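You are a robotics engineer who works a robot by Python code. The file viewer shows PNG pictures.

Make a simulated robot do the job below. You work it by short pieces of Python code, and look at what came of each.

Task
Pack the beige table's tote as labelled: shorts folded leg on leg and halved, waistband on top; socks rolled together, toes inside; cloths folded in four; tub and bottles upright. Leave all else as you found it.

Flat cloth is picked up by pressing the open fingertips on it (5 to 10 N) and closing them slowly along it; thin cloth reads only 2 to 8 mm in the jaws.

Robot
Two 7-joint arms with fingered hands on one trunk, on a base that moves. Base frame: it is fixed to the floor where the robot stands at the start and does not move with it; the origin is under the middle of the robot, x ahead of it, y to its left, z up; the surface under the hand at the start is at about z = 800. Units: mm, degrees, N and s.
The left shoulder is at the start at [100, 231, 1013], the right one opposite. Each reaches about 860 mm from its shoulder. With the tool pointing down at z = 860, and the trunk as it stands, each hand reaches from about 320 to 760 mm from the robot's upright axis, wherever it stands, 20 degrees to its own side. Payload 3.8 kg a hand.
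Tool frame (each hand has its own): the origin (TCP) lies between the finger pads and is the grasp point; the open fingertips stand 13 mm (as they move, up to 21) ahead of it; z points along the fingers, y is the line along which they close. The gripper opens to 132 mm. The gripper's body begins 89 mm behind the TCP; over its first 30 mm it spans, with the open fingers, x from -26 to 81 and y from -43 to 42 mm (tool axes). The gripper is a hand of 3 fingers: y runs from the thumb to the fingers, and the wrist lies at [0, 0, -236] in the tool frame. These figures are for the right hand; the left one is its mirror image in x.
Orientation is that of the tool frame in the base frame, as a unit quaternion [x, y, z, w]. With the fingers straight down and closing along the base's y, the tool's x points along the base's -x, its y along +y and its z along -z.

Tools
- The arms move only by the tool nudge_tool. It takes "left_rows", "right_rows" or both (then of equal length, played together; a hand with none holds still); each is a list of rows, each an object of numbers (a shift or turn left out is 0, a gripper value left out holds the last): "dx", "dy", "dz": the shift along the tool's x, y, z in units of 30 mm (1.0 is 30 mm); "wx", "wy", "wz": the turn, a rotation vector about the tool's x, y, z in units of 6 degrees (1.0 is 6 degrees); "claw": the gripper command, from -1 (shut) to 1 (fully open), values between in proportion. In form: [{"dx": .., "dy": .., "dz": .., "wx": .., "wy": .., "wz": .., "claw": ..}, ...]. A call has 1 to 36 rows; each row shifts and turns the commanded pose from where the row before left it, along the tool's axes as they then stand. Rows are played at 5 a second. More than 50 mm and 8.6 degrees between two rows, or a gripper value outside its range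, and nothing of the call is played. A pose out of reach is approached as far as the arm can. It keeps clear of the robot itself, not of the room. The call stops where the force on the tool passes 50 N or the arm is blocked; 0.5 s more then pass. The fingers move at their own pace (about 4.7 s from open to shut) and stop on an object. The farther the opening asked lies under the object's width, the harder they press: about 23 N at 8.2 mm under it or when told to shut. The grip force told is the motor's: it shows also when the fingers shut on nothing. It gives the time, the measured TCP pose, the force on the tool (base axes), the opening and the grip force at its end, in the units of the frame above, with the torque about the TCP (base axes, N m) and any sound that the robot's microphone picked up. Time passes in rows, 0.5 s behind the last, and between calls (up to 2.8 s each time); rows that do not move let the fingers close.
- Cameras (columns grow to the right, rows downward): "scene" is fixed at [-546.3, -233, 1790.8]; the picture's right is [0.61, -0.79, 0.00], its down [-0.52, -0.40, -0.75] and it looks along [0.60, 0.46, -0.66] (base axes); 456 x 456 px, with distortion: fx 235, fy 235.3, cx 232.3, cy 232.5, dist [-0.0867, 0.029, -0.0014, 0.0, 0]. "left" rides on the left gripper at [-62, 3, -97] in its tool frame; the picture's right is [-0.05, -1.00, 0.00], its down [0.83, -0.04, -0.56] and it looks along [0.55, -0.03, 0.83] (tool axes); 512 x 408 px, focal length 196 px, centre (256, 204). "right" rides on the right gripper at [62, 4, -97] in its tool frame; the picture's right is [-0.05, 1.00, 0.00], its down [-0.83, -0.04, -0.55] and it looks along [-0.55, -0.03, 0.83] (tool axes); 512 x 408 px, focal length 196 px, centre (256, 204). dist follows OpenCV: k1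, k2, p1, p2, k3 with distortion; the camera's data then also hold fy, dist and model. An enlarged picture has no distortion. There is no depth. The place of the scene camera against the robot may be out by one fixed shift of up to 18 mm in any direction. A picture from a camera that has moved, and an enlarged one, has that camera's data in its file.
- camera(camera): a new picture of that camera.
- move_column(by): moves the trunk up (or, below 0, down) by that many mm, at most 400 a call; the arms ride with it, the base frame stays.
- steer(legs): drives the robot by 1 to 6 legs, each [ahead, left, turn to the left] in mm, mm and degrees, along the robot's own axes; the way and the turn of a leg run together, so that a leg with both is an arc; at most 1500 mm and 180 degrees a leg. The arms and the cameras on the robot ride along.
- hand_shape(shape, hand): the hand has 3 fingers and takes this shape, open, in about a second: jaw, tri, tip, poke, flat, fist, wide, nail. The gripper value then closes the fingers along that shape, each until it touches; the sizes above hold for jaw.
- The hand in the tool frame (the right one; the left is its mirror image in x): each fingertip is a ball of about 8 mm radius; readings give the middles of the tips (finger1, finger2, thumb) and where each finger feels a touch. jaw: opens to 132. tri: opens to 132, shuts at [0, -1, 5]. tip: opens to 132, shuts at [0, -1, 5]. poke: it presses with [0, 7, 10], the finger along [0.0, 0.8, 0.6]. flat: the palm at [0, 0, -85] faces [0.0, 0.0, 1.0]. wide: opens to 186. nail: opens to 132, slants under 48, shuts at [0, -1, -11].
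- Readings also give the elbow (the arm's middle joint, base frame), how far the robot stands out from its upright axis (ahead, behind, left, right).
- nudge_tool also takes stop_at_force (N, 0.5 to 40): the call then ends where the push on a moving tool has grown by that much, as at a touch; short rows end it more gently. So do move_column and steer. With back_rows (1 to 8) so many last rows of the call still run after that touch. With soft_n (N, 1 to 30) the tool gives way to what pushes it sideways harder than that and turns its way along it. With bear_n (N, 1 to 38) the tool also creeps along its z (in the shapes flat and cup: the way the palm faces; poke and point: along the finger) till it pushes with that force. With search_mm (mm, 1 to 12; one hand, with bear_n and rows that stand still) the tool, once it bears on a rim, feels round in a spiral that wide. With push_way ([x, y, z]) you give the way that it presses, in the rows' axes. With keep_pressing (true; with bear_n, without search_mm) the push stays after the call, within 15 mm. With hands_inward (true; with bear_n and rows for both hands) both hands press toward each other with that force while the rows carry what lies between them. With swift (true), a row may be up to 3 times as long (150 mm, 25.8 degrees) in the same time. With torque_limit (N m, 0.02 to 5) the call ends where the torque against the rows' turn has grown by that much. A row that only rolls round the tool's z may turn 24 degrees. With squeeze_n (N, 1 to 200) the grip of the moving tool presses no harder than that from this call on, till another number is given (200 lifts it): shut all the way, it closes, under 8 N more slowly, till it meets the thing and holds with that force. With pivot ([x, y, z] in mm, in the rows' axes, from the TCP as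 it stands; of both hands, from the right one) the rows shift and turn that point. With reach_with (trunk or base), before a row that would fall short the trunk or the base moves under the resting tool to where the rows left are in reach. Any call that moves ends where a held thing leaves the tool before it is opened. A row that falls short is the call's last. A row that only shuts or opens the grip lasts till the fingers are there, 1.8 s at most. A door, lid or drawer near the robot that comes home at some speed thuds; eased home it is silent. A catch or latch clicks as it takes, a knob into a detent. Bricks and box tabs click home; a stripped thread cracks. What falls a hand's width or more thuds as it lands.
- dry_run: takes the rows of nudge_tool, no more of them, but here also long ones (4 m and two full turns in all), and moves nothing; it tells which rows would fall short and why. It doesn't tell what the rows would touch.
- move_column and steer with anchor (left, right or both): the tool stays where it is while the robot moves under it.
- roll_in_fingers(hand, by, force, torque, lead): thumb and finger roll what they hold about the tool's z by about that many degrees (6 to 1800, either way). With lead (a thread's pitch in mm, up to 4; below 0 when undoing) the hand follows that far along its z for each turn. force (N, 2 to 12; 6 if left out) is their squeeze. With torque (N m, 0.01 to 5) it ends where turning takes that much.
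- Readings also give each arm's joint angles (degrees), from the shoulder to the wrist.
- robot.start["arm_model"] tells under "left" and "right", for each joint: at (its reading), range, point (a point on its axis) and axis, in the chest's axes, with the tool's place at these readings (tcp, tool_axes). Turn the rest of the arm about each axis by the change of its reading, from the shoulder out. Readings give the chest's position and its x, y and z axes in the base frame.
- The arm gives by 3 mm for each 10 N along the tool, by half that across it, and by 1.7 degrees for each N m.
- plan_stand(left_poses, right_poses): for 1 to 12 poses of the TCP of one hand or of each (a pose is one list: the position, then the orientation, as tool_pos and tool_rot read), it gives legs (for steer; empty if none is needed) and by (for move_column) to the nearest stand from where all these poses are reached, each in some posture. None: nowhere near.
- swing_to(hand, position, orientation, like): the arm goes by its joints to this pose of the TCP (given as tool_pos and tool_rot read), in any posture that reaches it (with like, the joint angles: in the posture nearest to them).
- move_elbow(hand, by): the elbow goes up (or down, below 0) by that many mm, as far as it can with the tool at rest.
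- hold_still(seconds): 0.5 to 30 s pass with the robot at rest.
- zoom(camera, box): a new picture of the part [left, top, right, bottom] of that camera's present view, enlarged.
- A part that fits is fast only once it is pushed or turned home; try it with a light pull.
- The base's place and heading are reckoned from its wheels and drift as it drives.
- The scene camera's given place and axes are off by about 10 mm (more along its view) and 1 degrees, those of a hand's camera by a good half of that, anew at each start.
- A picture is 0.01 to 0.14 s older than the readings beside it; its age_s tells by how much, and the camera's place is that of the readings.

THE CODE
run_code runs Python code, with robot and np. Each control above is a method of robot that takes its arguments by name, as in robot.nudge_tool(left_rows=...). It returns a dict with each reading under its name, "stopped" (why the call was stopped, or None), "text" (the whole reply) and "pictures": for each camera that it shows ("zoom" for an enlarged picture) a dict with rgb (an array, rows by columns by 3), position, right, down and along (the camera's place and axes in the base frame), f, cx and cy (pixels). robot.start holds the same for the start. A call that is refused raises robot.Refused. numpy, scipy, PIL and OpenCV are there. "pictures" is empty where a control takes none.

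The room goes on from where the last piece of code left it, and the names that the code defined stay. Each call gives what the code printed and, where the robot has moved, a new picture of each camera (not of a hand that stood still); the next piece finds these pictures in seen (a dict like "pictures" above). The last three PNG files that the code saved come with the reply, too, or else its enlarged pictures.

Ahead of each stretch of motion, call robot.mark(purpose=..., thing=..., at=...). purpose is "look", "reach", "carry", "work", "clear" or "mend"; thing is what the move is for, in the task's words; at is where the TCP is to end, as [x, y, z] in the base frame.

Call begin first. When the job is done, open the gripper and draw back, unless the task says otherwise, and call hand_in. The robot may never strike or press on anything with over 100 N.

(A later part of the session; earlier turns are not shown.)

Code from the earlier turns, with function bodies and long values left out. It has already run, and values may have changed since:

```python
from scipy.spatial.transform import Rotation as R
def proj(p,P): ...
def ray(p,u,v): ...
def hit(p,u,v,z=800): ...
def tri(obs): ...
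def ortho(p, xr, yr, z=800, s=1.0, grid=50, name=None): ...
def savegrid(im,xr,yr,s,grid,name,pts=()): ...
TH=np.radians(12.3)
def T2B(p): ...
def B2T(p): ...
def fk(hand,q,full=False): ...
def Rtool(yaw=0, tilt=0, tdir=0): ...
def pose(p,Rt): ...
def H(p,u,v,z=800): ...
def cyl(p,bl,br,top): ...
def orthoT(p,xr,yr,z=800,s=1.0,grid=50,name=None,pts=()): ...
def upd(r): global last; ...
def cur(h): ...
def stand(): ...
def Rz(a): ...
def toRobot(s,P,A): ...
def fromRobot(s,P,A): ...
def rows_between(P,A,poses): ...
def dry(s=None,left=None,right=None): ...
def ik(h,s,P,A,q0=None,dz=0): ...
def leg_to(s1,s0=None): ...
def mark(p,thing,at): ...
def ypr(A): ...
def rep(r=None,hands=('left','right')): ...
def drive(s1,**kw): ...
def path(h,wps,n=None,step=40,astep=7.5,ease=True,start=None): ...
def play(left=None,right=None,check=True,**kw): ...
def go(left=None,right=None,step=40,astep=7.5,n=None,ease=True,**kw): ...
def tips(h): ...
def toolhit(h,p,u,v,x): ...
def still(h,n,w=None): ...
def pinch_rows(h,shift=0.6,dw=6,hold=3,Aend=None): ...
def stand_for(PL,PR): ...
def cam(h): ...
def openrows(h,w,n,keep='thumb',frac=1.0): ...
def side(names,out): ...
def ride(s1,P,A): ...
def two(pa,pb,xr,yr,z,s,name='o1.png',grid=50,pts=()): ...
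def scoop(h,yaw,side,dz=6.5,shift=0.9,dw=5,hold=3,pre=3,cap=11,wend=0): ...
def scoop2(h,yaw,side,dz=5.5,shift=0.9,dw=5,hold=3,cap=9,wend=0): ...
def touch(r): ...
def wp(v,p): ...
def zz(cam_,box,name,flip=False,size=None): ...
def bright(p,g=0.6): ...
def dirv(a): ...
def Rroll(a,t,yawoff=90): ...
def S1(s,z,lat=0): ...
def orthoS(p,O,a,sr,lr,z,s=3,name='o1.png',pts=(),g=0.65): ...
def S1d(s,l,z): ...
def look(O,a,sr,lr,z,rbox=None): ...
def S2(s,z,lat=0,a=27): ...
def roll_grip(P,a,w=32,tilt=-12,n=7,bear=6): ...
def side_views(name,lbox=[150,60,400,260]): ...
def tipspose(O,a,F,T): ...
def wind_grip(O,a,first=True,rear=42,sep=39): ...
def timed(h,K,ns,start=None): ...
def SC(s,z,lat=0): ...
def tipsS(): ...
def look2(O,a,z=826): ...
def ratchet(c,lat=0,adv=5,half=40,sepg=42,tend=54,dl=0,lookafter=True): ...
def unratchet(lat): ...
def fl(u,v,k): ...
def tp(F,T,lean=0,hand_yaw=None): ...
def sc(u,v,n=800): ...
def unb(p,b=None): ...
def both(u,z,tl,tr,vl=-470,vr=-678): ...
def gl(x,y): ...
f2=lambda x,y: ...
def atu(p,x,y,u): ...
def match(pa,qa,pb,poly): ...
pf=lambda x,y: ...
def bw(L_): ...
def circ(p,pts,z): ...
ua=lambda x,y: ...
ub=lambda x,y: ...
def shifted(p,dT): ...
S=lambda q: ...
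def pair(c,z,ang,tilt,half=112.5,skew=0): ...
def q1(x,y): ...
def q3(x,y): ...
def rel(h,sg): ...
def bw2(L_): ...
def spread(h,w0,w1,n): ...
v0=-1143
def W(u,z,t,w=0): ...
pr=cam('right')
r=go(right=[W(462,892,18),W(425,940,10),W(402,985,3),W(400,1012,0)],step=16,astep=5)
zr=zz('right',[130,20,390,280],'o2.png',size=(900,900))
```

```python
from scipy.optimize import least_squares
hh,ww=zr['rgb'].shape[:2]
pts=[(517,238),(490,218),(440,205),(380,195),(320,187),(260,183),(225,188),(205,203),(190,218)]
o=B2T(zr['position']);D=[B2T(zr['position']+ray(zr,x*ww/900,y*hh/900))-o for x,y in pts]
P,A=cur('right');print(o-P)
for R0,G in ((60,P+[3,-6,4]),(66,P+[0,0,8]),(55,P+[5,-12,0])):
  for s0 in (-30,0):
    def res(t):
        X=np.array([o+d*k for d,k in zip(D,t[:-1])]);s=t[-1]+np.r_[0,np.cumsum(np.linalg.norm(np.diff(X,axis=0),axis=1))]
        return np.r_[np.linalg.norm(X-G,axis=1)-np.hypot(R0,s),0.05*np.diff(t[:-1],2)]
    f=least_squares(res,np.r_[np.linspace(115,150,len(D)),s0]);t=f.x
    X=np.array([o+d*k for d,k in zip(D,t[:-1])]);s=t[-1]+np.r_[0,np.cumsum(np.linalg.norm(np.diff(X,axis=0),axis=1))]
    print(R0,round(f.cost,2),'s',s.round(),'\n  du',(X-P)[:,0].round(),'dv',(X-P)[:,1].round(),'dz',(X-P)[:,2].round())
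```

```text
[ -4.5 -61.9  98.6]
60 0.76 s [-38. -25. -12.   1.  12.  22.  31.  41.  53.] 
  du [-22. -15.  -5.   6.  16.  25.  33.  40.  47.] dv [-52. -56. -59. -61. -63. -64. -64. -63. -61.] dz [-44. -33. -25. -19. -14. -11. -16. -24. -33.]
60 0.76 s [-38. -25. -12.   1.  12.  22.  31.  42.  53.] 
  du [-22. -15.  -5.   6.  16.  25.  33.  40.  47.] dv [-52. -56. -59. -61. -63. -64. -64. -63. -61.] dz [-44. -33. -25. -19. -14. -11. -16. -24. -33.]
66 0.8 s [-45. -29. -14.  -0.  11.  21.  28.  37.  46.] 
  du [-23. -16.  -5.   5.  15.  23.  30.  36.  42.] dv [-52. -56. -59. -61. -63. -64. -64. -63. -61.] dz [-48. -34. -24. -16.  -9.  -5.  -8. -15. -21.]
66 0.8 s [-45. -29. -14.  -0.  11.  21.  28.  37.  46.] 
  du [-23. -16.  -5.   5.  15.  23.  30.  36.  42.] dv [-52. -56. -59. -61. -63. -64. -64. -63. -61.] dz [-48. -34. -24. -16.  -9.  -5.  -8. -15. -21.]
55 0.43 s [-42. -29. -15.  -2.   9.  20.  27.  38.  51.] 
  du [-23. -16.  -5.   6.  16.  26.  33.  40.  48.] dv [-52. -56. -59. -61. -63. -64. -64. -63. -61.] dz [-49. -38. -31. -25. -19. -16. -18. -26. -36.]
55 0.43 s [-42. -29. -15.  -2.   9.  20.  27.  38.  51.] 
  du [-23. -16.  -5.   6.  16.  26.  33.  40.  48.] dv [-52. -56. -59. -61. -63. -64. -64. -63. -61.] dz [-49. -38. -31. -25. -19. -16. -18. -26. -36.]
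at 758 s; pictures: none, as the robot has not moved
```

```python
for path_ in ([(330,1012,2),(268,990,10),(262,950,18),(268,915,24),(300,897,27),(350,892,28),(410,890,28),(450,884,28),(476,862,28),(486,843,28)],
              [(330,1012,2),(268,990,10),(265,950,20),(272,915,28),(300,897,32),(350,892,34),(410,890,34),(450,884,34),(476,862,34),(486,843,34)],
              [(330,1012,2),(268,990,10),(265,950,20),(272,915,30),(300,897,38),(350,892,40),(410,890,40),(450,884,40),(476,862,40),(486,843,40)]):
    print(dry(None,right=[W(*p)[:2] for p in path_])[:400].split('\n')[0])
```

```text
every row is in reach
every row is in reach
every row is in reach
at 758 s; pictures: scene
```

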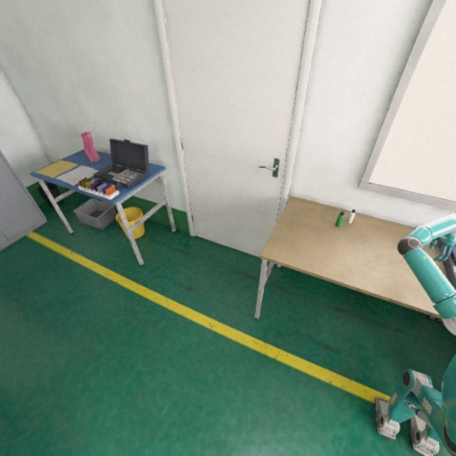

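```python
full=[(330,1012,3),(268,990,12),(265,950,24),(272,915,36),(300,899,44),(350,894,46),(410,892,46),(450,886,44),(474,866,36),(486,845,27)]
print(dry(None,right=[W(*p)[:2] for p in full])[:300].split('\n')[0])
r=go(right=[W(*p) for p in full[:6]]+[W(385,893,46)],step=15,astep=4.5);rep(r,('right',))
zr=zz('right',[130,0,430,300],'o2.png',size=(900,900))
pr=cam('right');orthoT(pr,(260,560),(-1290,-1000),z=875,s=3,grid=20,name='o1.png')
```

```text
every row is in reach
t 763.3 stopped: None []
  right [  384.8 -1143.4   893.6] yaw/tilt/dir [  88.    45.9 -180. ] w 4.8 g 22.9 F [-0.8 -0.4 -0.5] q [ 116.   70.  -71.  103.  140. -113. -109.]
  stand [  21.7 -953.1   -0.3]
at 764 s; pictures: scene, right, o2.png, o1.png
```

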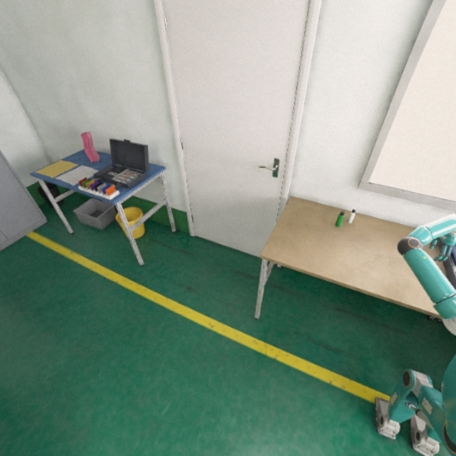

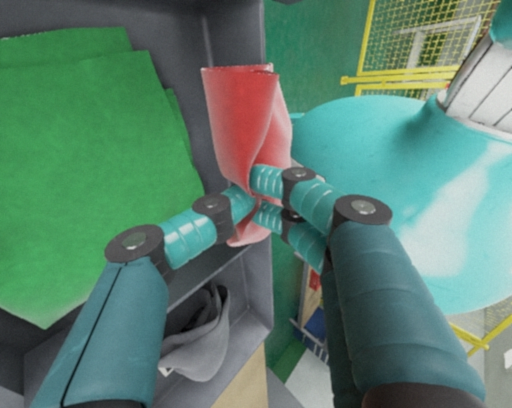

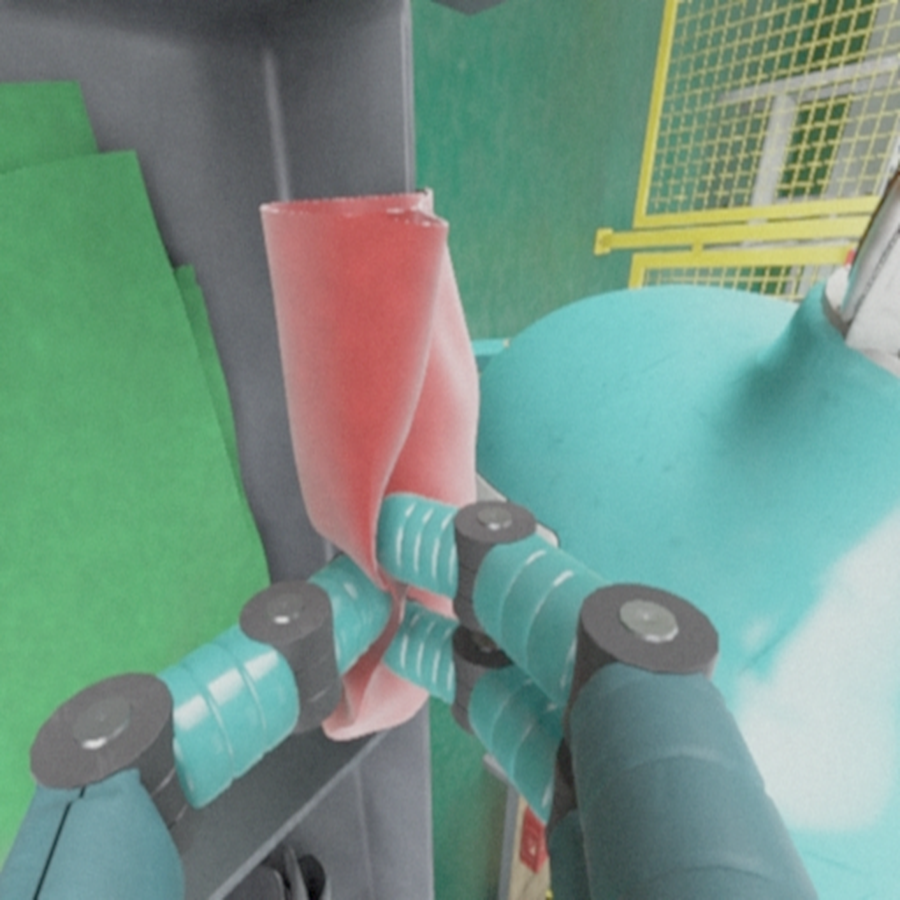

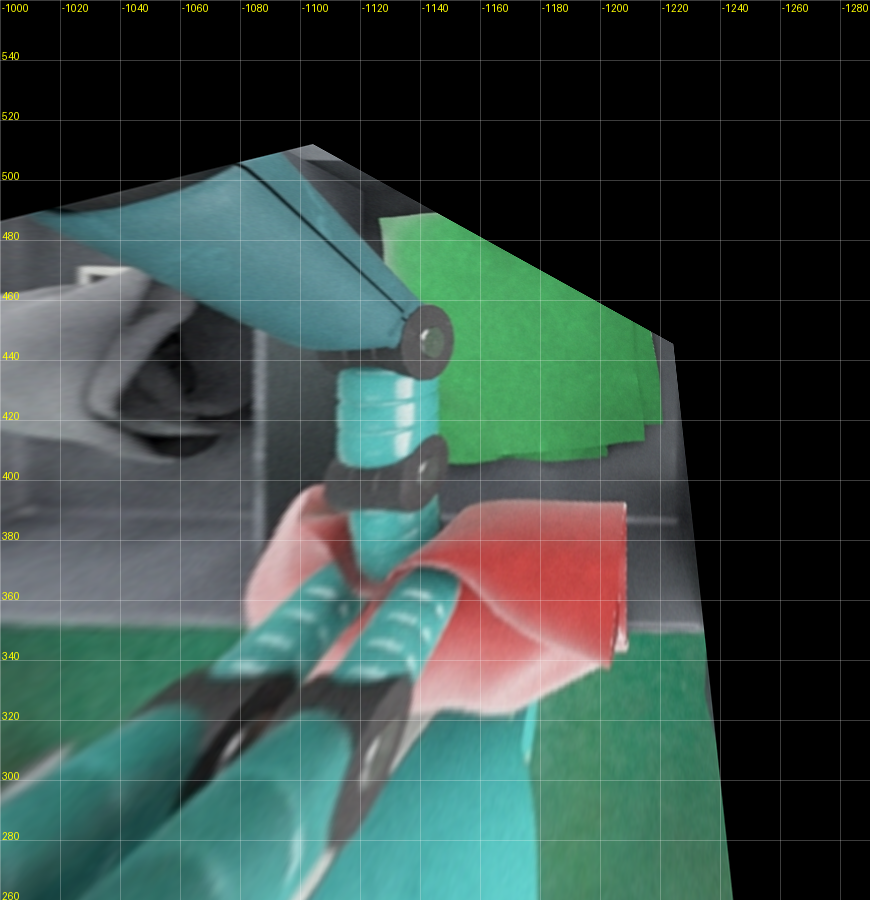

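```python
r=go(right=[W(415,891,45),W(444,887,43)],step=10,astep=4);rep(r,('right',))
zr=zz('right',[130,0,430,300],'o2.png',size=(900,900))
pr=cam('right');orthoT(pr,(260,560),(-1290,-1000),z=872,s=3,grid=20,name='o1.png')
zl=zz('left',[100,290,220,408],'o3.png',size=(800,790))
```

```text
t 765.6 stopped: None []
  right [  443.8 -1143.    887. ] yaw/tilt/dir [  88.8   42.8 -179.8] w 4.8 g 22.6 F [-0.7 -0.3 -0.7] q [ 121.   65.  -78.   90.  135. -115. -119.]
  stand [  21.7 -953.1   -0.3]
at 766 s; pictures: scene, right, o2.png, o1.png, o3.png
```

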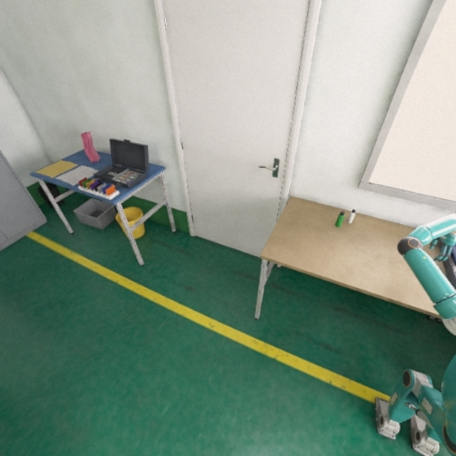

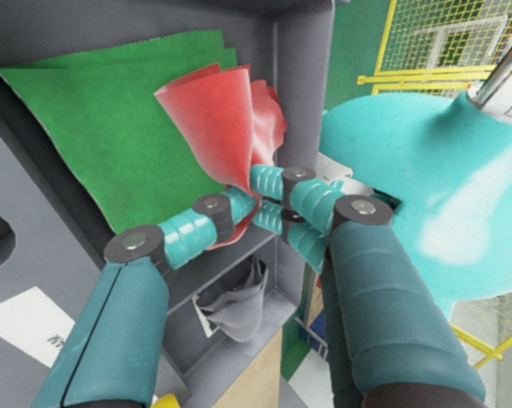

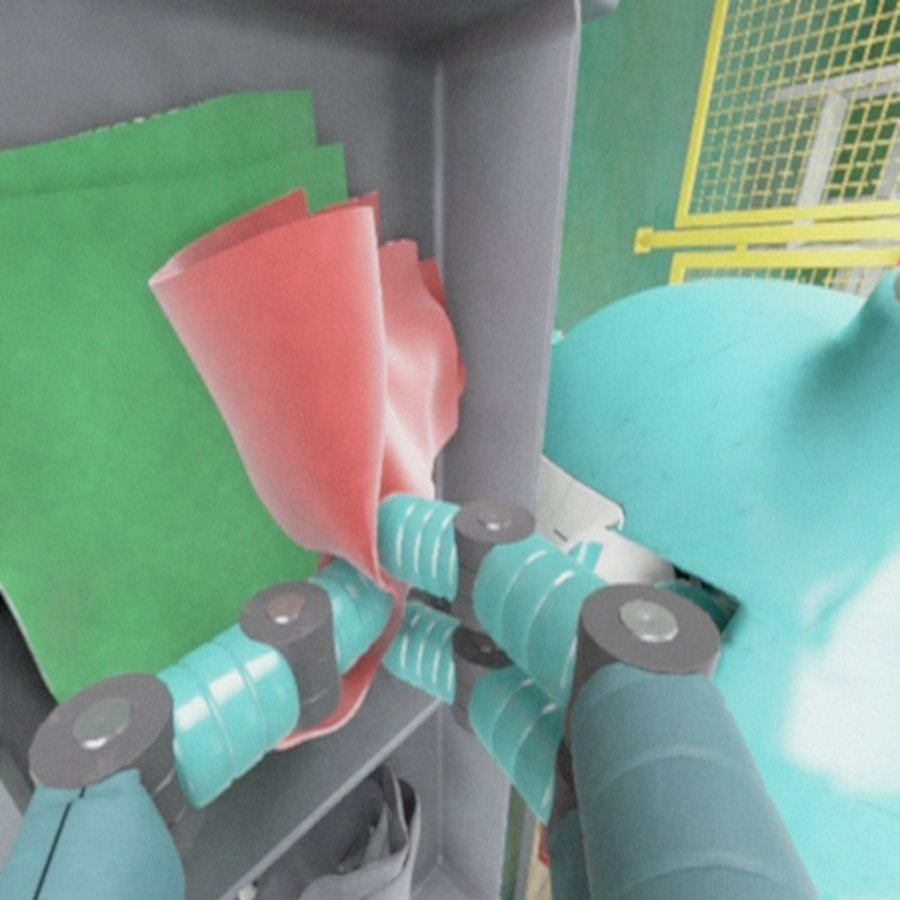

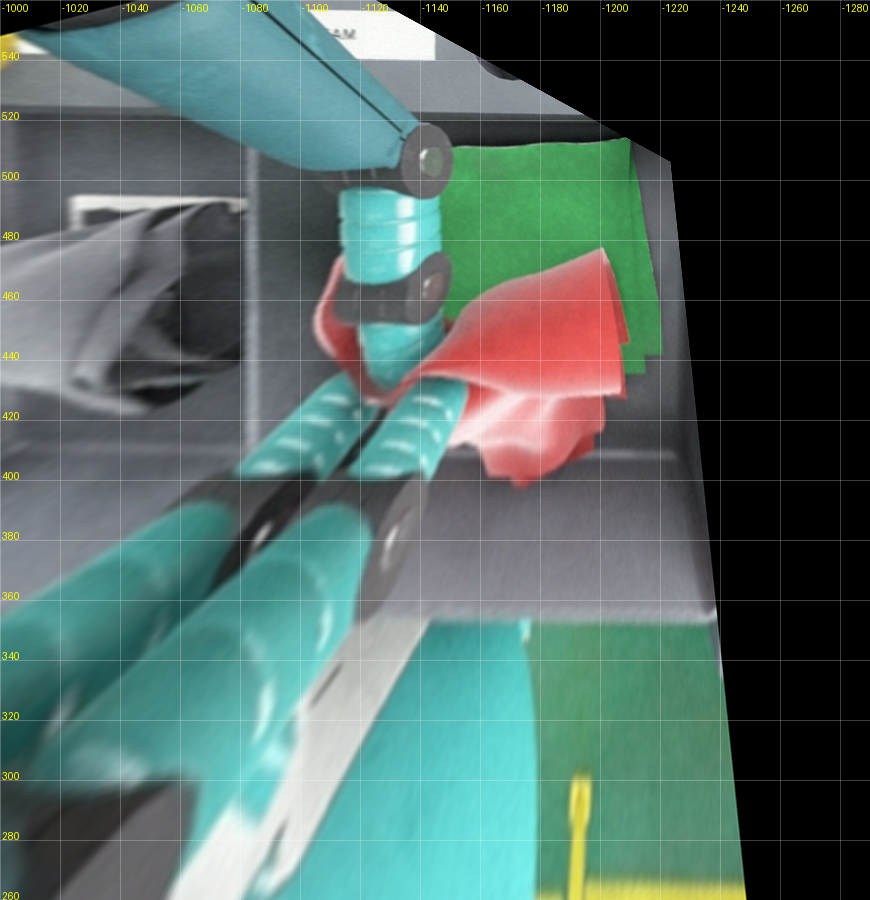

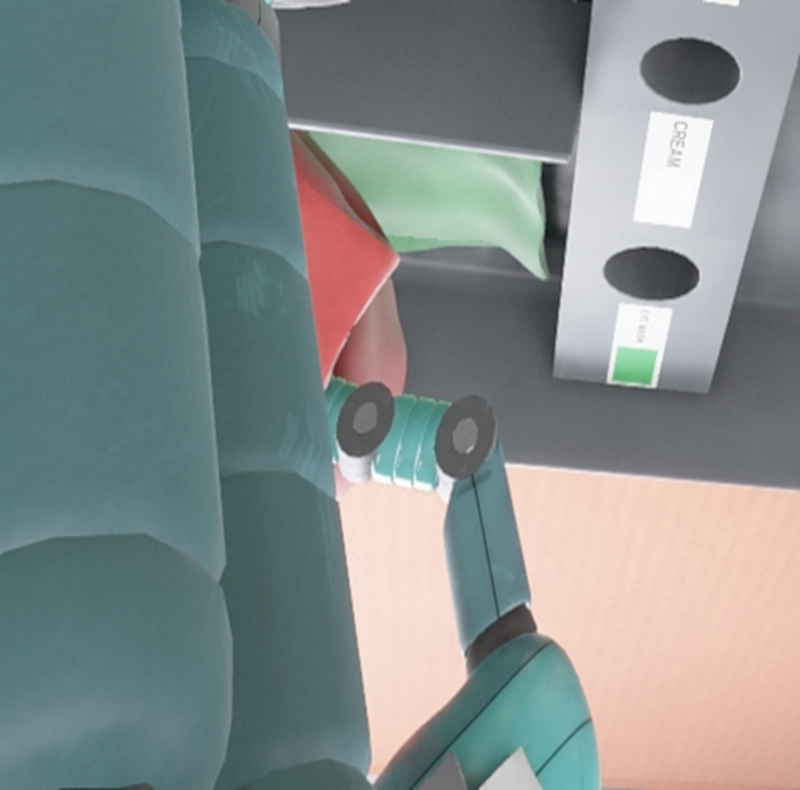

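```python
r=go(right=[W(466,872,42),W(482,858,38),W(490,846,28)],step=9,astep=4,stop_at_force=8);rep(r,('right',))
zr=zz('right',[130,0,480,330],'o2.png',size=(950,900))
pr=cam('right');orthoT(pr,(300,560),(-1270,-1020),z=818,s=3.4,grid=20,name='o1.png')
zl=zz('left',[120,290,220,390],'o3.png',size=(800,800))
```

```text
t 768.9 stopped: None []
  right [  490.  -1142.4   845.5] yaw/tilt/dir [ 88.9  28.1 179.4] w 4.8 g 23.2 F [-0.7 -0.1 -0.4] q [ 123.   66.  -82.   91.  123. -104. -125.]
  stand [  21.7 -953.1   -0.3]
at 772 s; pictures: scene, right, o2.png, o1.png, o3.png
```

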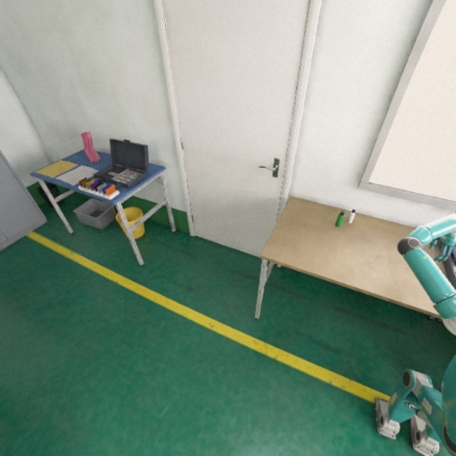

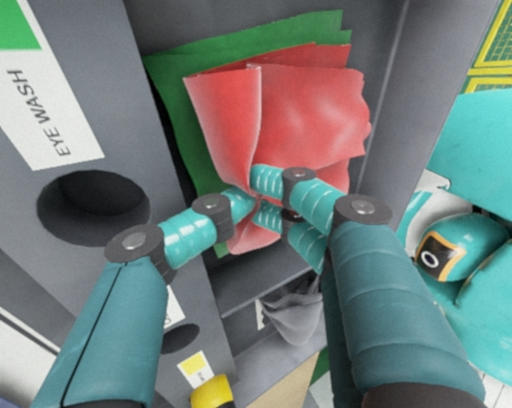

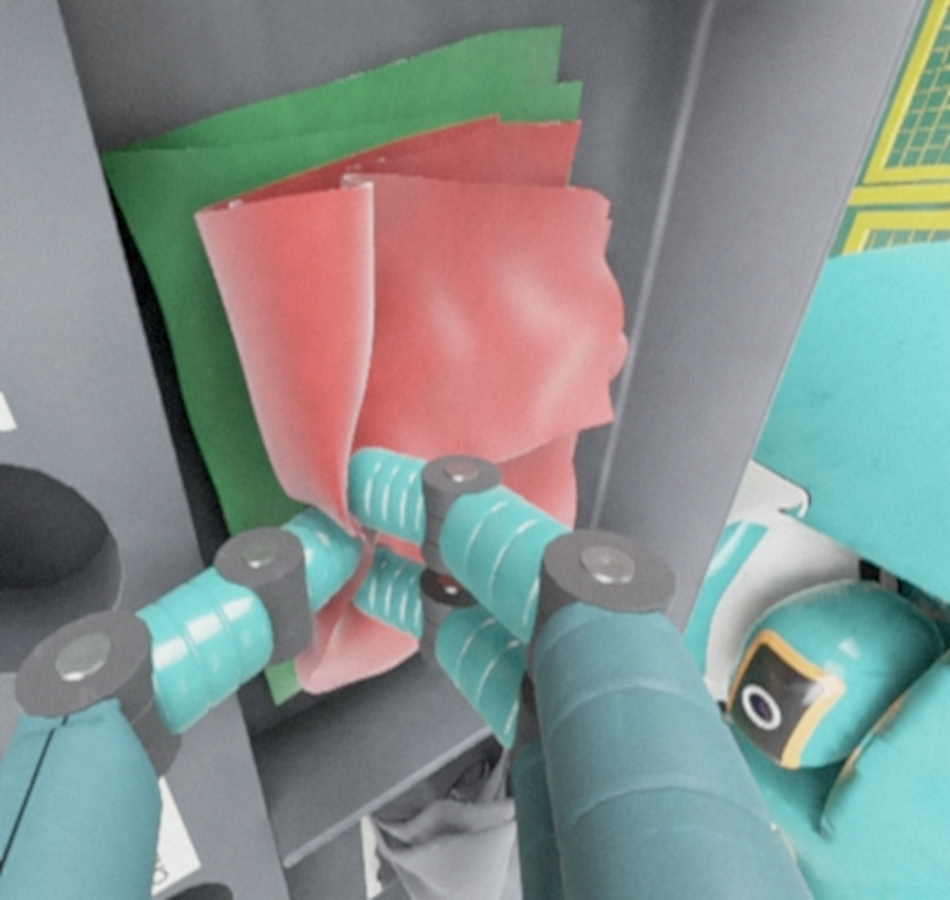

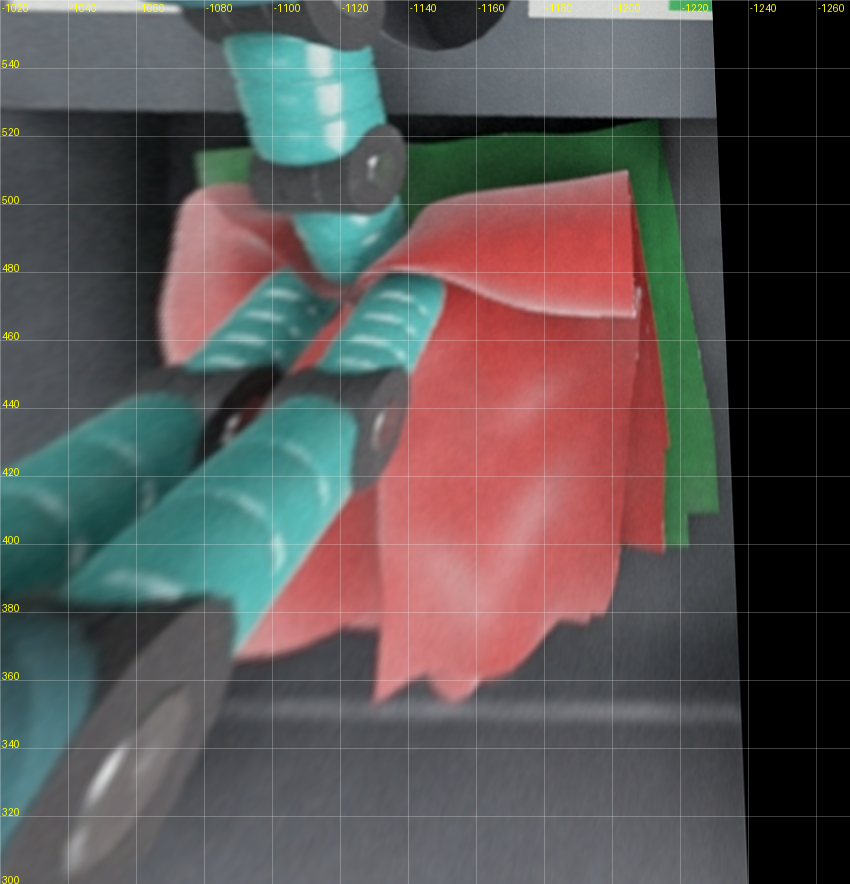

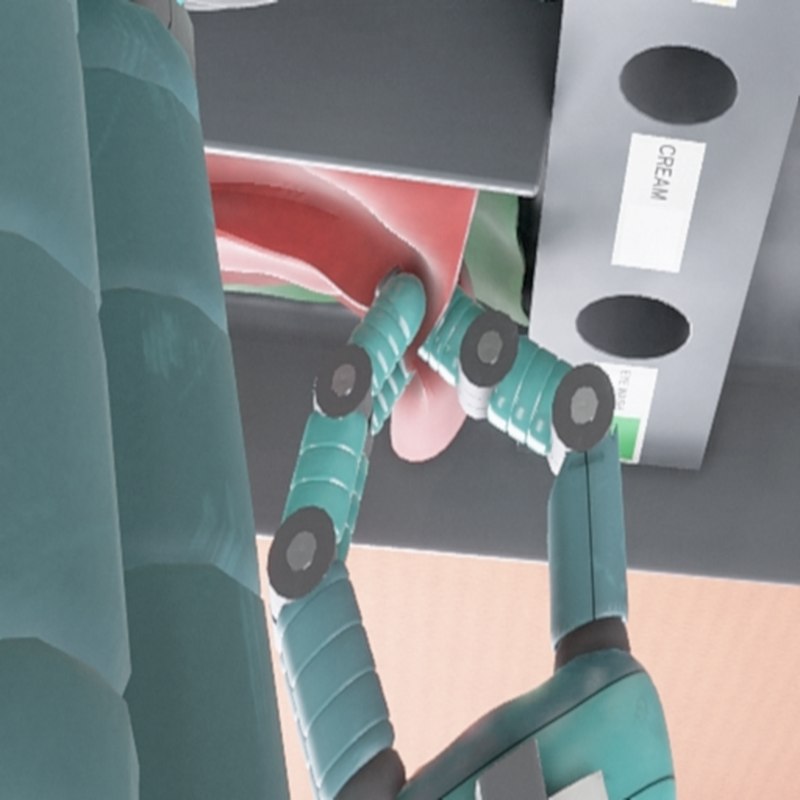

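```python
r=go(right=[W(500,852,26),W(512,856,23)],step=6,astep=4,stop_at_force=6);rep(r,('right',))
zr=zz('right',[130,0,480,330],'o2.png',size=(950,900))
pr=cam('right');orthoT(pr,(300,560),(-1270,-1020),z=818,s=3.4,grid=20,name='o1.png')
zl=zz('left',[120,290,220,390],'o3.png',size=(800,800))
```

```text
t 777.1 stopped: None []
  right [  511.9 -1143.1   855.7] yaw/tilt/dir [ 88.8  23.1 179.6] w 4.8 g 23.9 F [-0.8 -0.2 -0.7] q [ 124.   66.  -81.   89.  120. -104. -126.]
  stand [  21.7 -953.1   -0.3]
at 777 s; pictures: scene, right, o2.png, o1.png, o3.png
```

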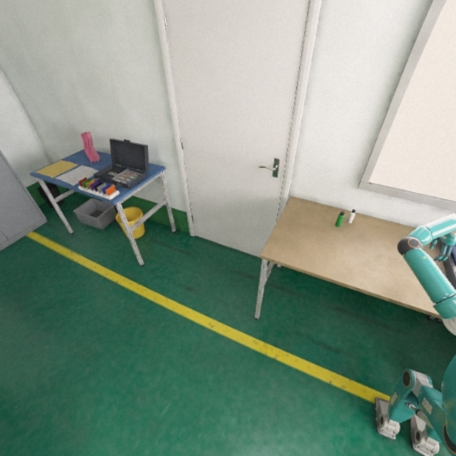

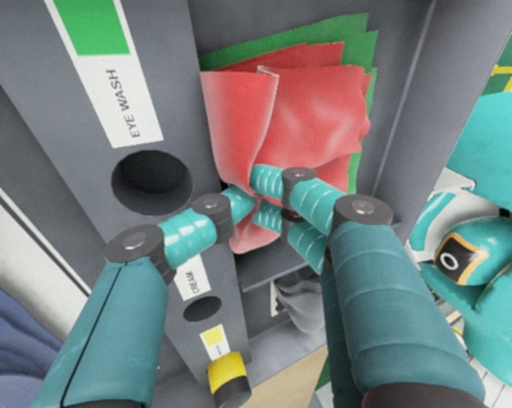

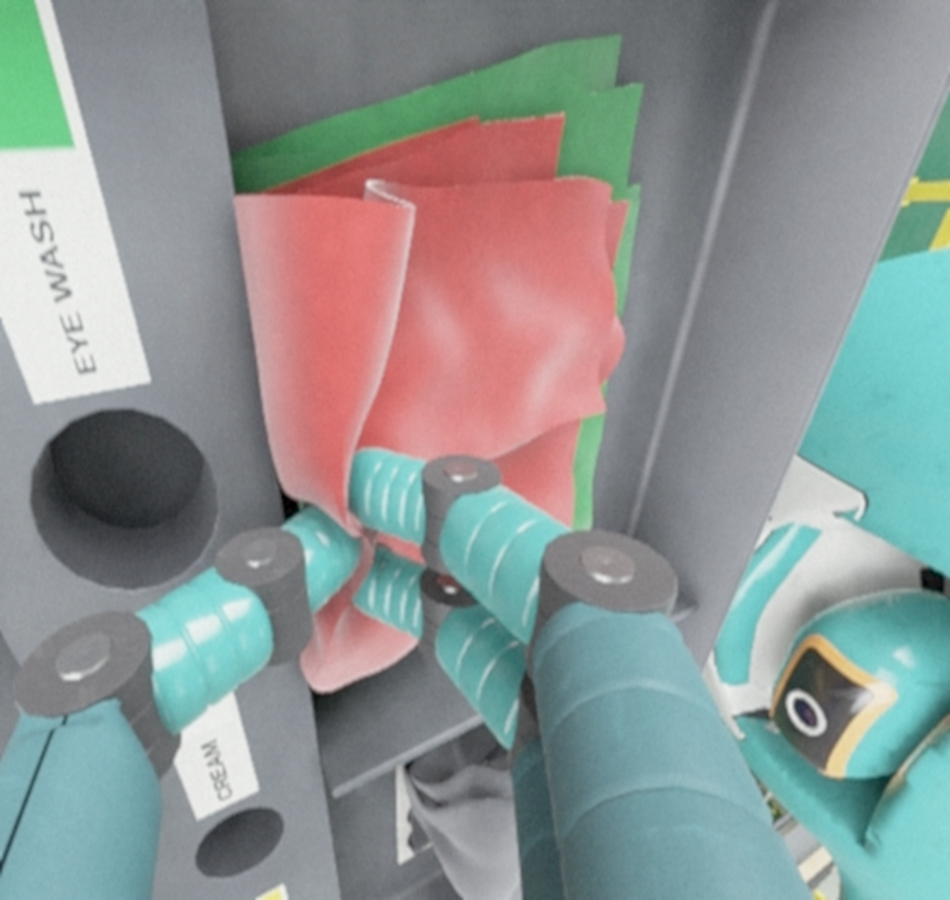

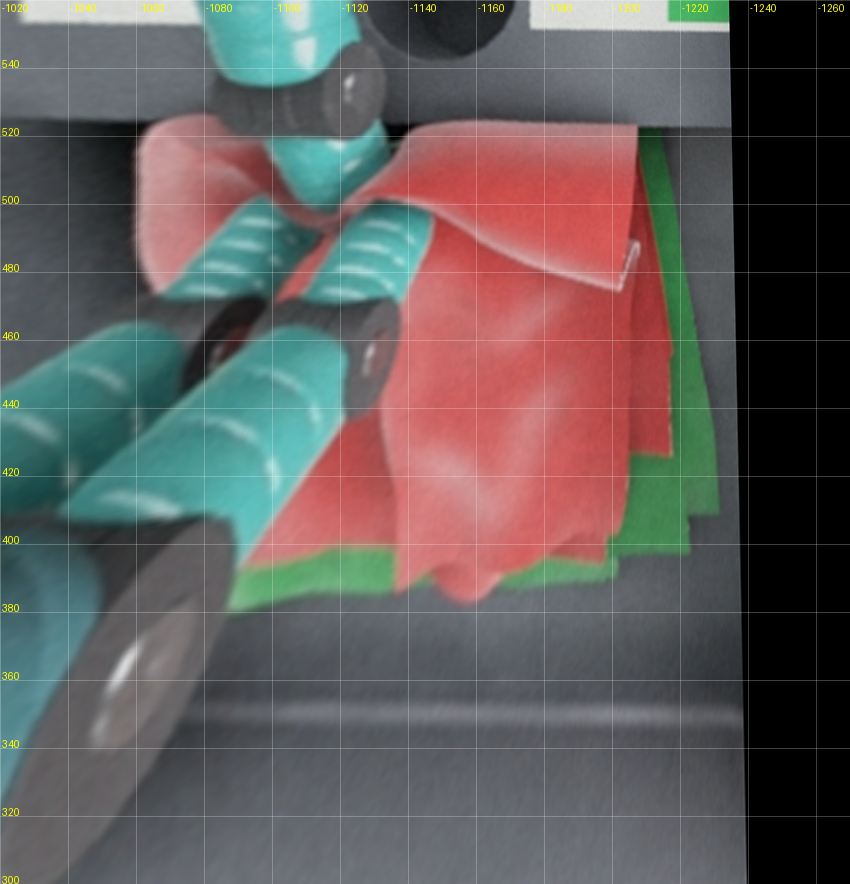

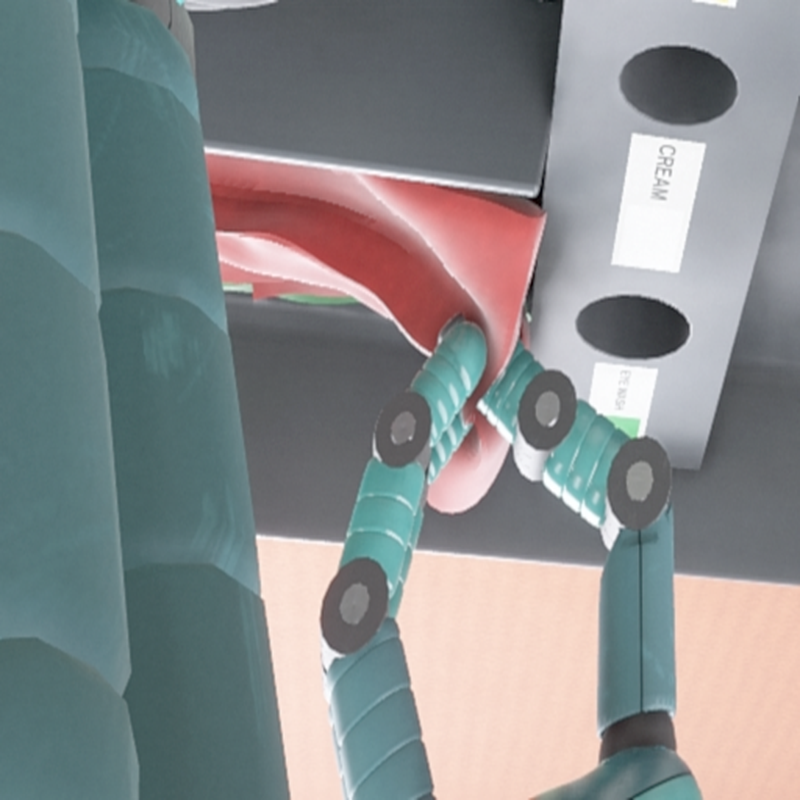

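```python
z1=zz('right',[280,20,385,104],'o1.png',size=(1100,880))
z2=zz('right',[190,30,300,118],'o2.png',size=(1100,880))
z3=zz('right',[325,70,395,200],'o3.png',size=(540,1000))
```

```text
at 777 s; pictures: o1.png, o2.png, o3.png
```

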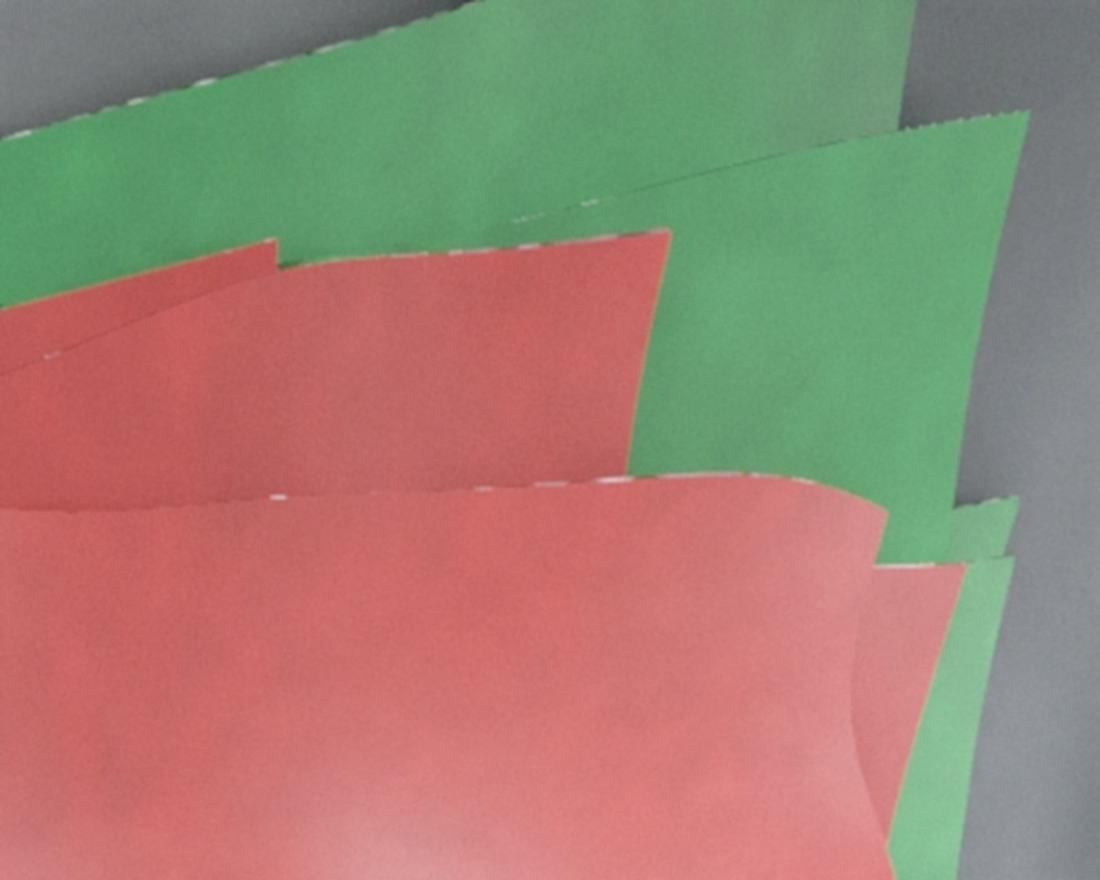

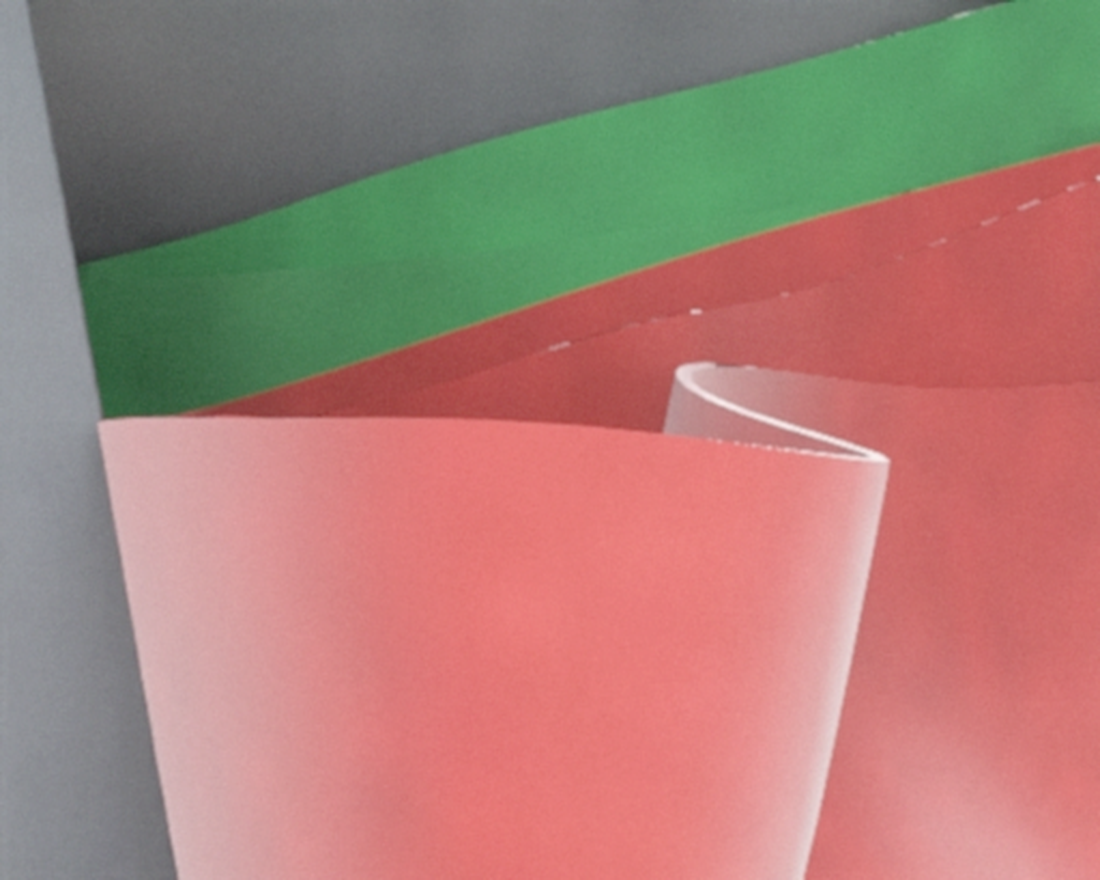

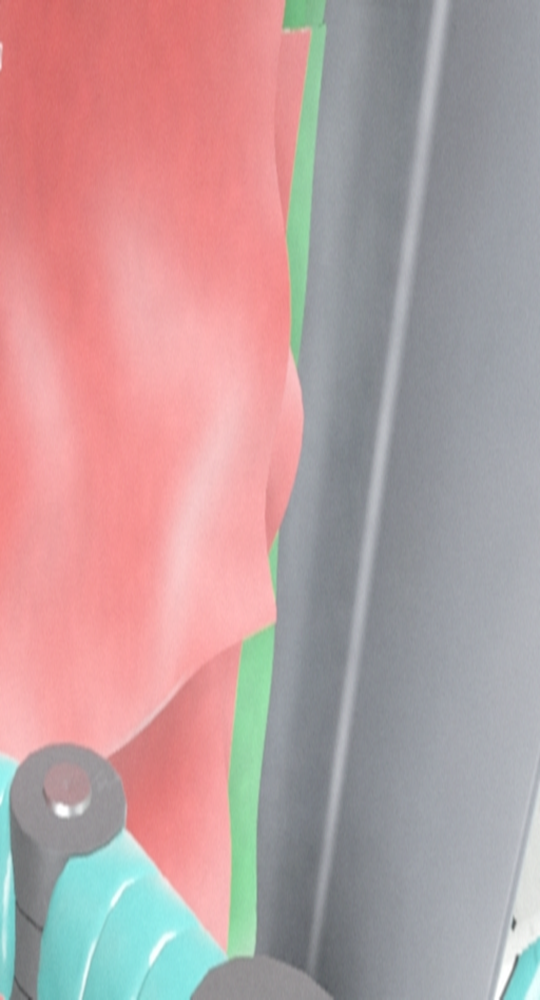

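```python
r=go(right=[W(498,847,26),W(484,840,26),W(466,838,24)],step=8,astep=4,stop_at_force=6);rep(r,('right',))
zr=zz('right',[130,0,480,330],'o2.png',size=(950,900))
pr=cam('right');orthoT(pr,(300,560),(-1270,-1020),z=826,s=3.4,grid=20,name='o1.png')
zl=zz('left',[120,290,220,390],'o3.png',size=(800,800))
```

```text
t 779.8 stopped: None []
  right [  466.3 -1143.3   838.3] yaw/tilt/dir [  88.8   24.1 -179.1] w 4.8 g 22.7 F [-0.4 -0.2 -0.2] q [ 123.   70.  -82.  101.  121. -100. -120.]
  stand [  21.7 -953.1   -0.3]
at 780 s; pictures: scene, right, o2.png, o1.png, o3.png
```

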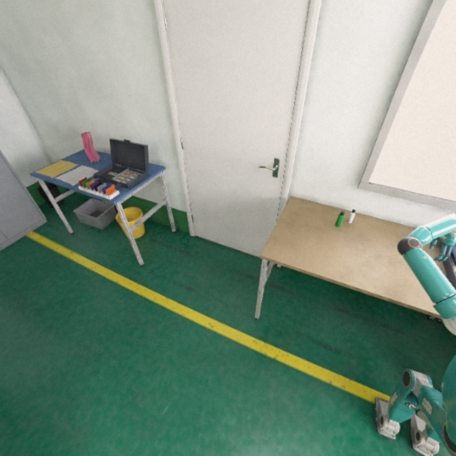

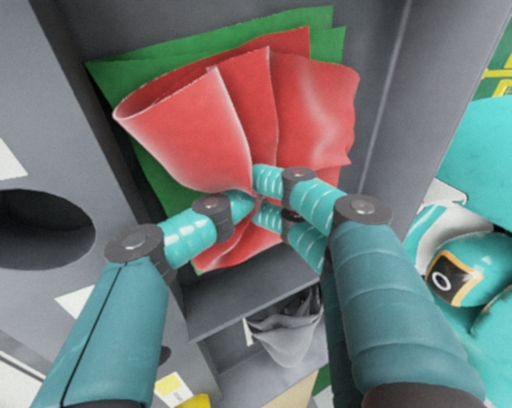

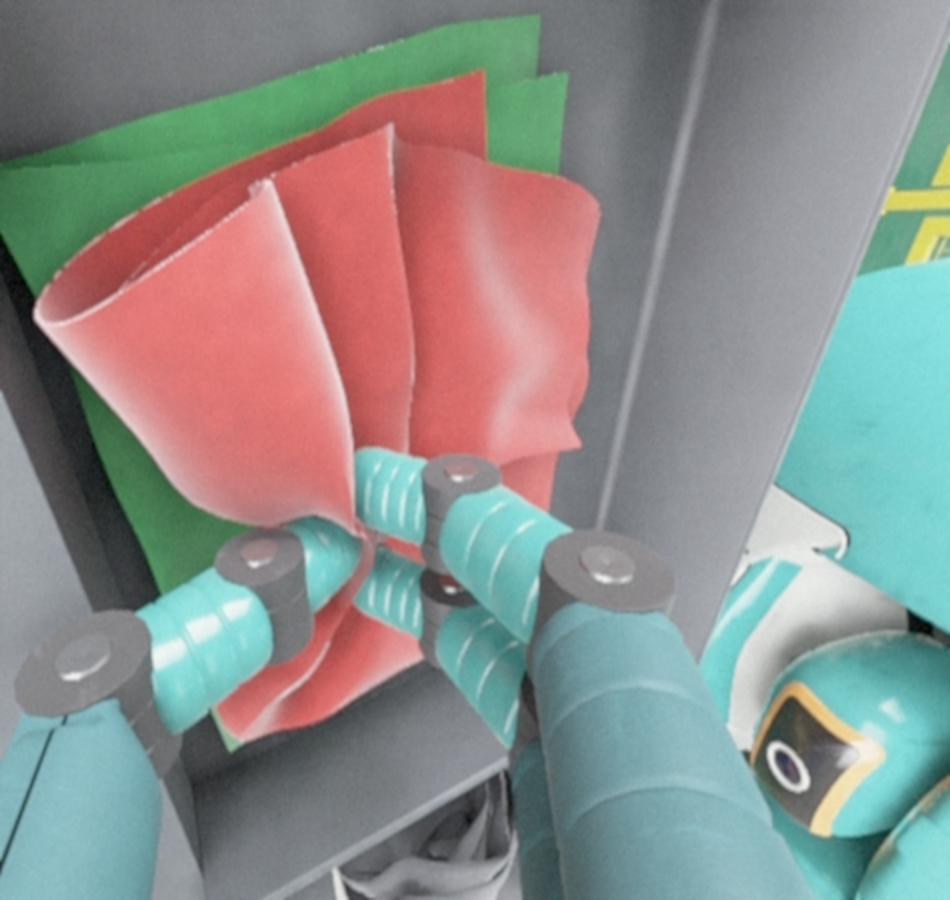

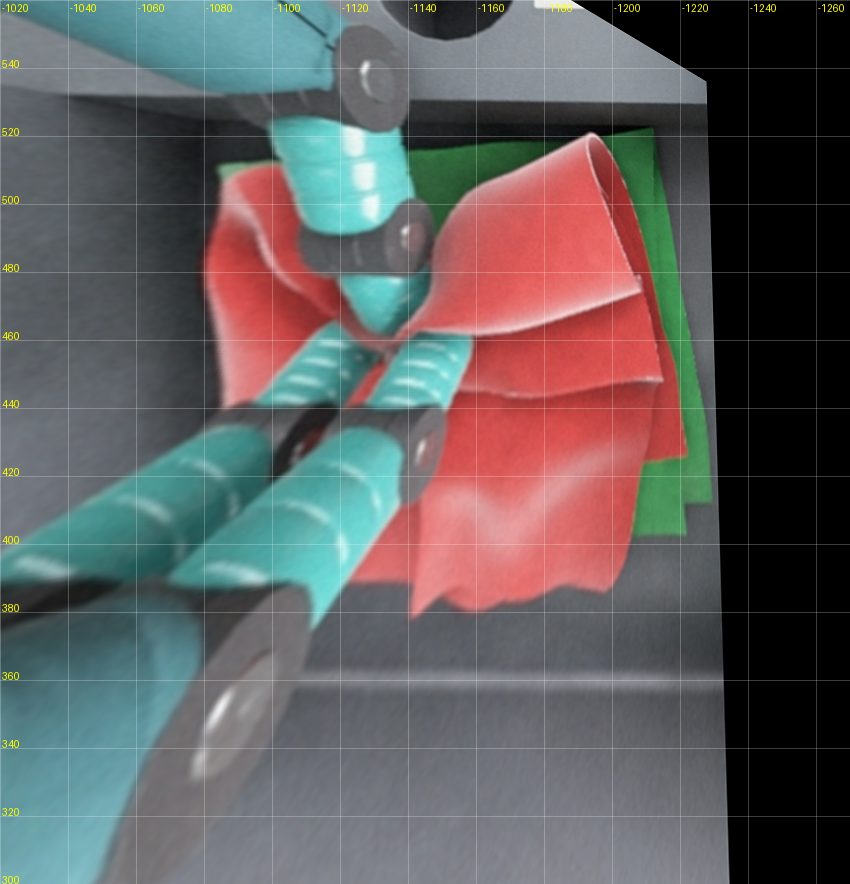

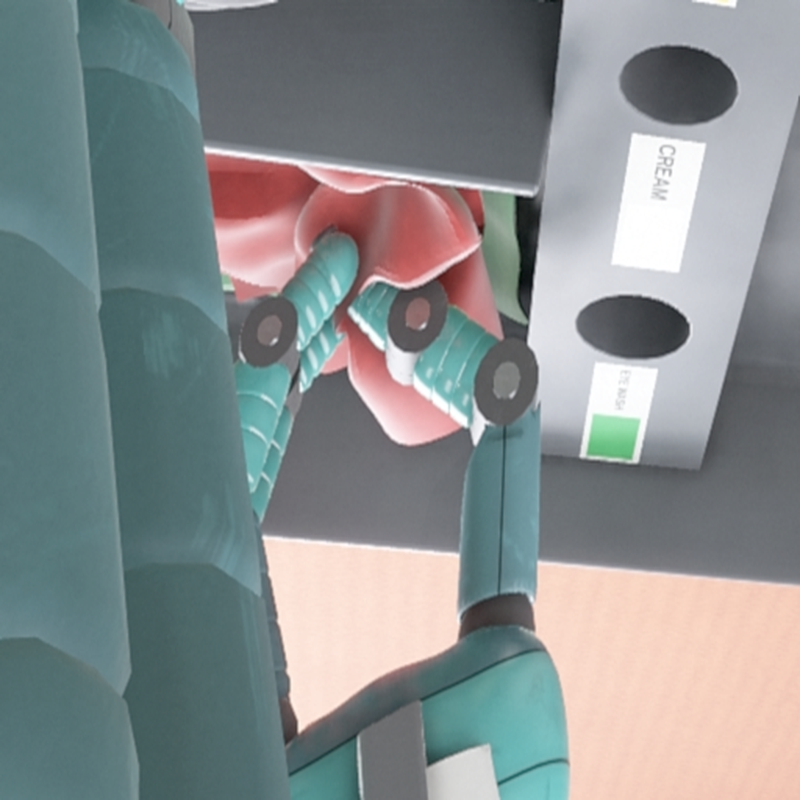

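```python
def RT(side_,back=0,yaw=90):
    # side_>0: fingers lean toward -v ; back>0: fingers lean toward the robot
    return R.from_euler('y',back,degrees=True).as_matrix()@Rtool(yaw,side_,-90)
print(RT(0,20)[:,2],RT(30,0)[:,2])
Rw=[W(470,875,20),W(450,930,12),W(432,985,4),(np.array([435,-1100,1022.]),RT(-10,0),0)]
Lw=[(np.array([520,-800,1000.]),RT(12,0,96),62),(np.array([450,-960,1050.]),RT(35,0),50)]
print(dry(None,left=[Lw[0][:2],Lw[1][:2],(np.array([445,-1052,1012.]),RT(35,0))],right=[Rw[1][:2],Rw[3][:2],Rw[3][:2]])[:500])
```

```text
[-0.3  0.  -0.9] [ 0.  -0.5 -0.9]
Traceback (most recent call last):
  File "code263", line 7, in <module>
    print(dry(None,left=[Lw[0][:2],Lw[1][:2],(np.array([445,-1052,1012.]),RT(35,0))],right=[Rw[1][:2],Rw[3][:2],Rw[3][:2]])[:500])
          ~~~^^^^^^^^^^^^^^^^^^^^^^^^^^^^^^^^^^^^^^^^^^^^^^^^^^^^^^^^^^^^^^^^^^^^^^^^^^^^^^^^^^^^^^^^^^^^^^^^^^^^^^^^^^^^^^
  File "code9", line 33, in dry
    kw[h+'_rows']=rows_between(*cur(h),[q[:2] for q in ps])
                                ~~~^^^
  File "code9", line 11, in cur
    return B2T(last[h+'_tool_pos']), RT.T@R.from_quat(last[h+'_tool_rot']).as_matrix()
           ~~~^^^^^^^^^^^^^^^^^^^^^
  File "code6", line 5, in B2T
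    def B2T(p): return RT.T@np.asarray(p,float)
                       ^^^^
AttributeError: 'function' object has no attribute 'T'
at 780 s; pictures: none, as the robot has not moved
```

```python
import linecache
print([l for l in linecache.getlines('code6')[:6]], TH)
RS=RT
th=TH if abs(TH)<1 else np.radians(TH)
RT=R.from_euler('z',th).as_matrix()
print(cur('right')[0],stand())
```

```text
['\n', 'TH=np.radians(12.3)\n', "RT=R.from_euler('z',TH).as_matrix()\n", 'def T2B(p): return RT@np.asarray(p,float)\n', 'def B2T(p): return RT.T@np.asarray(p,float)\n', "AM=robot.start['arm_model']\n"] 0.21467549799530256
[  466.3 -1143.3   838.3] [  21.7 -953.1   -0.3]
at 780 s; pictures: none, as the robot has not moved
```

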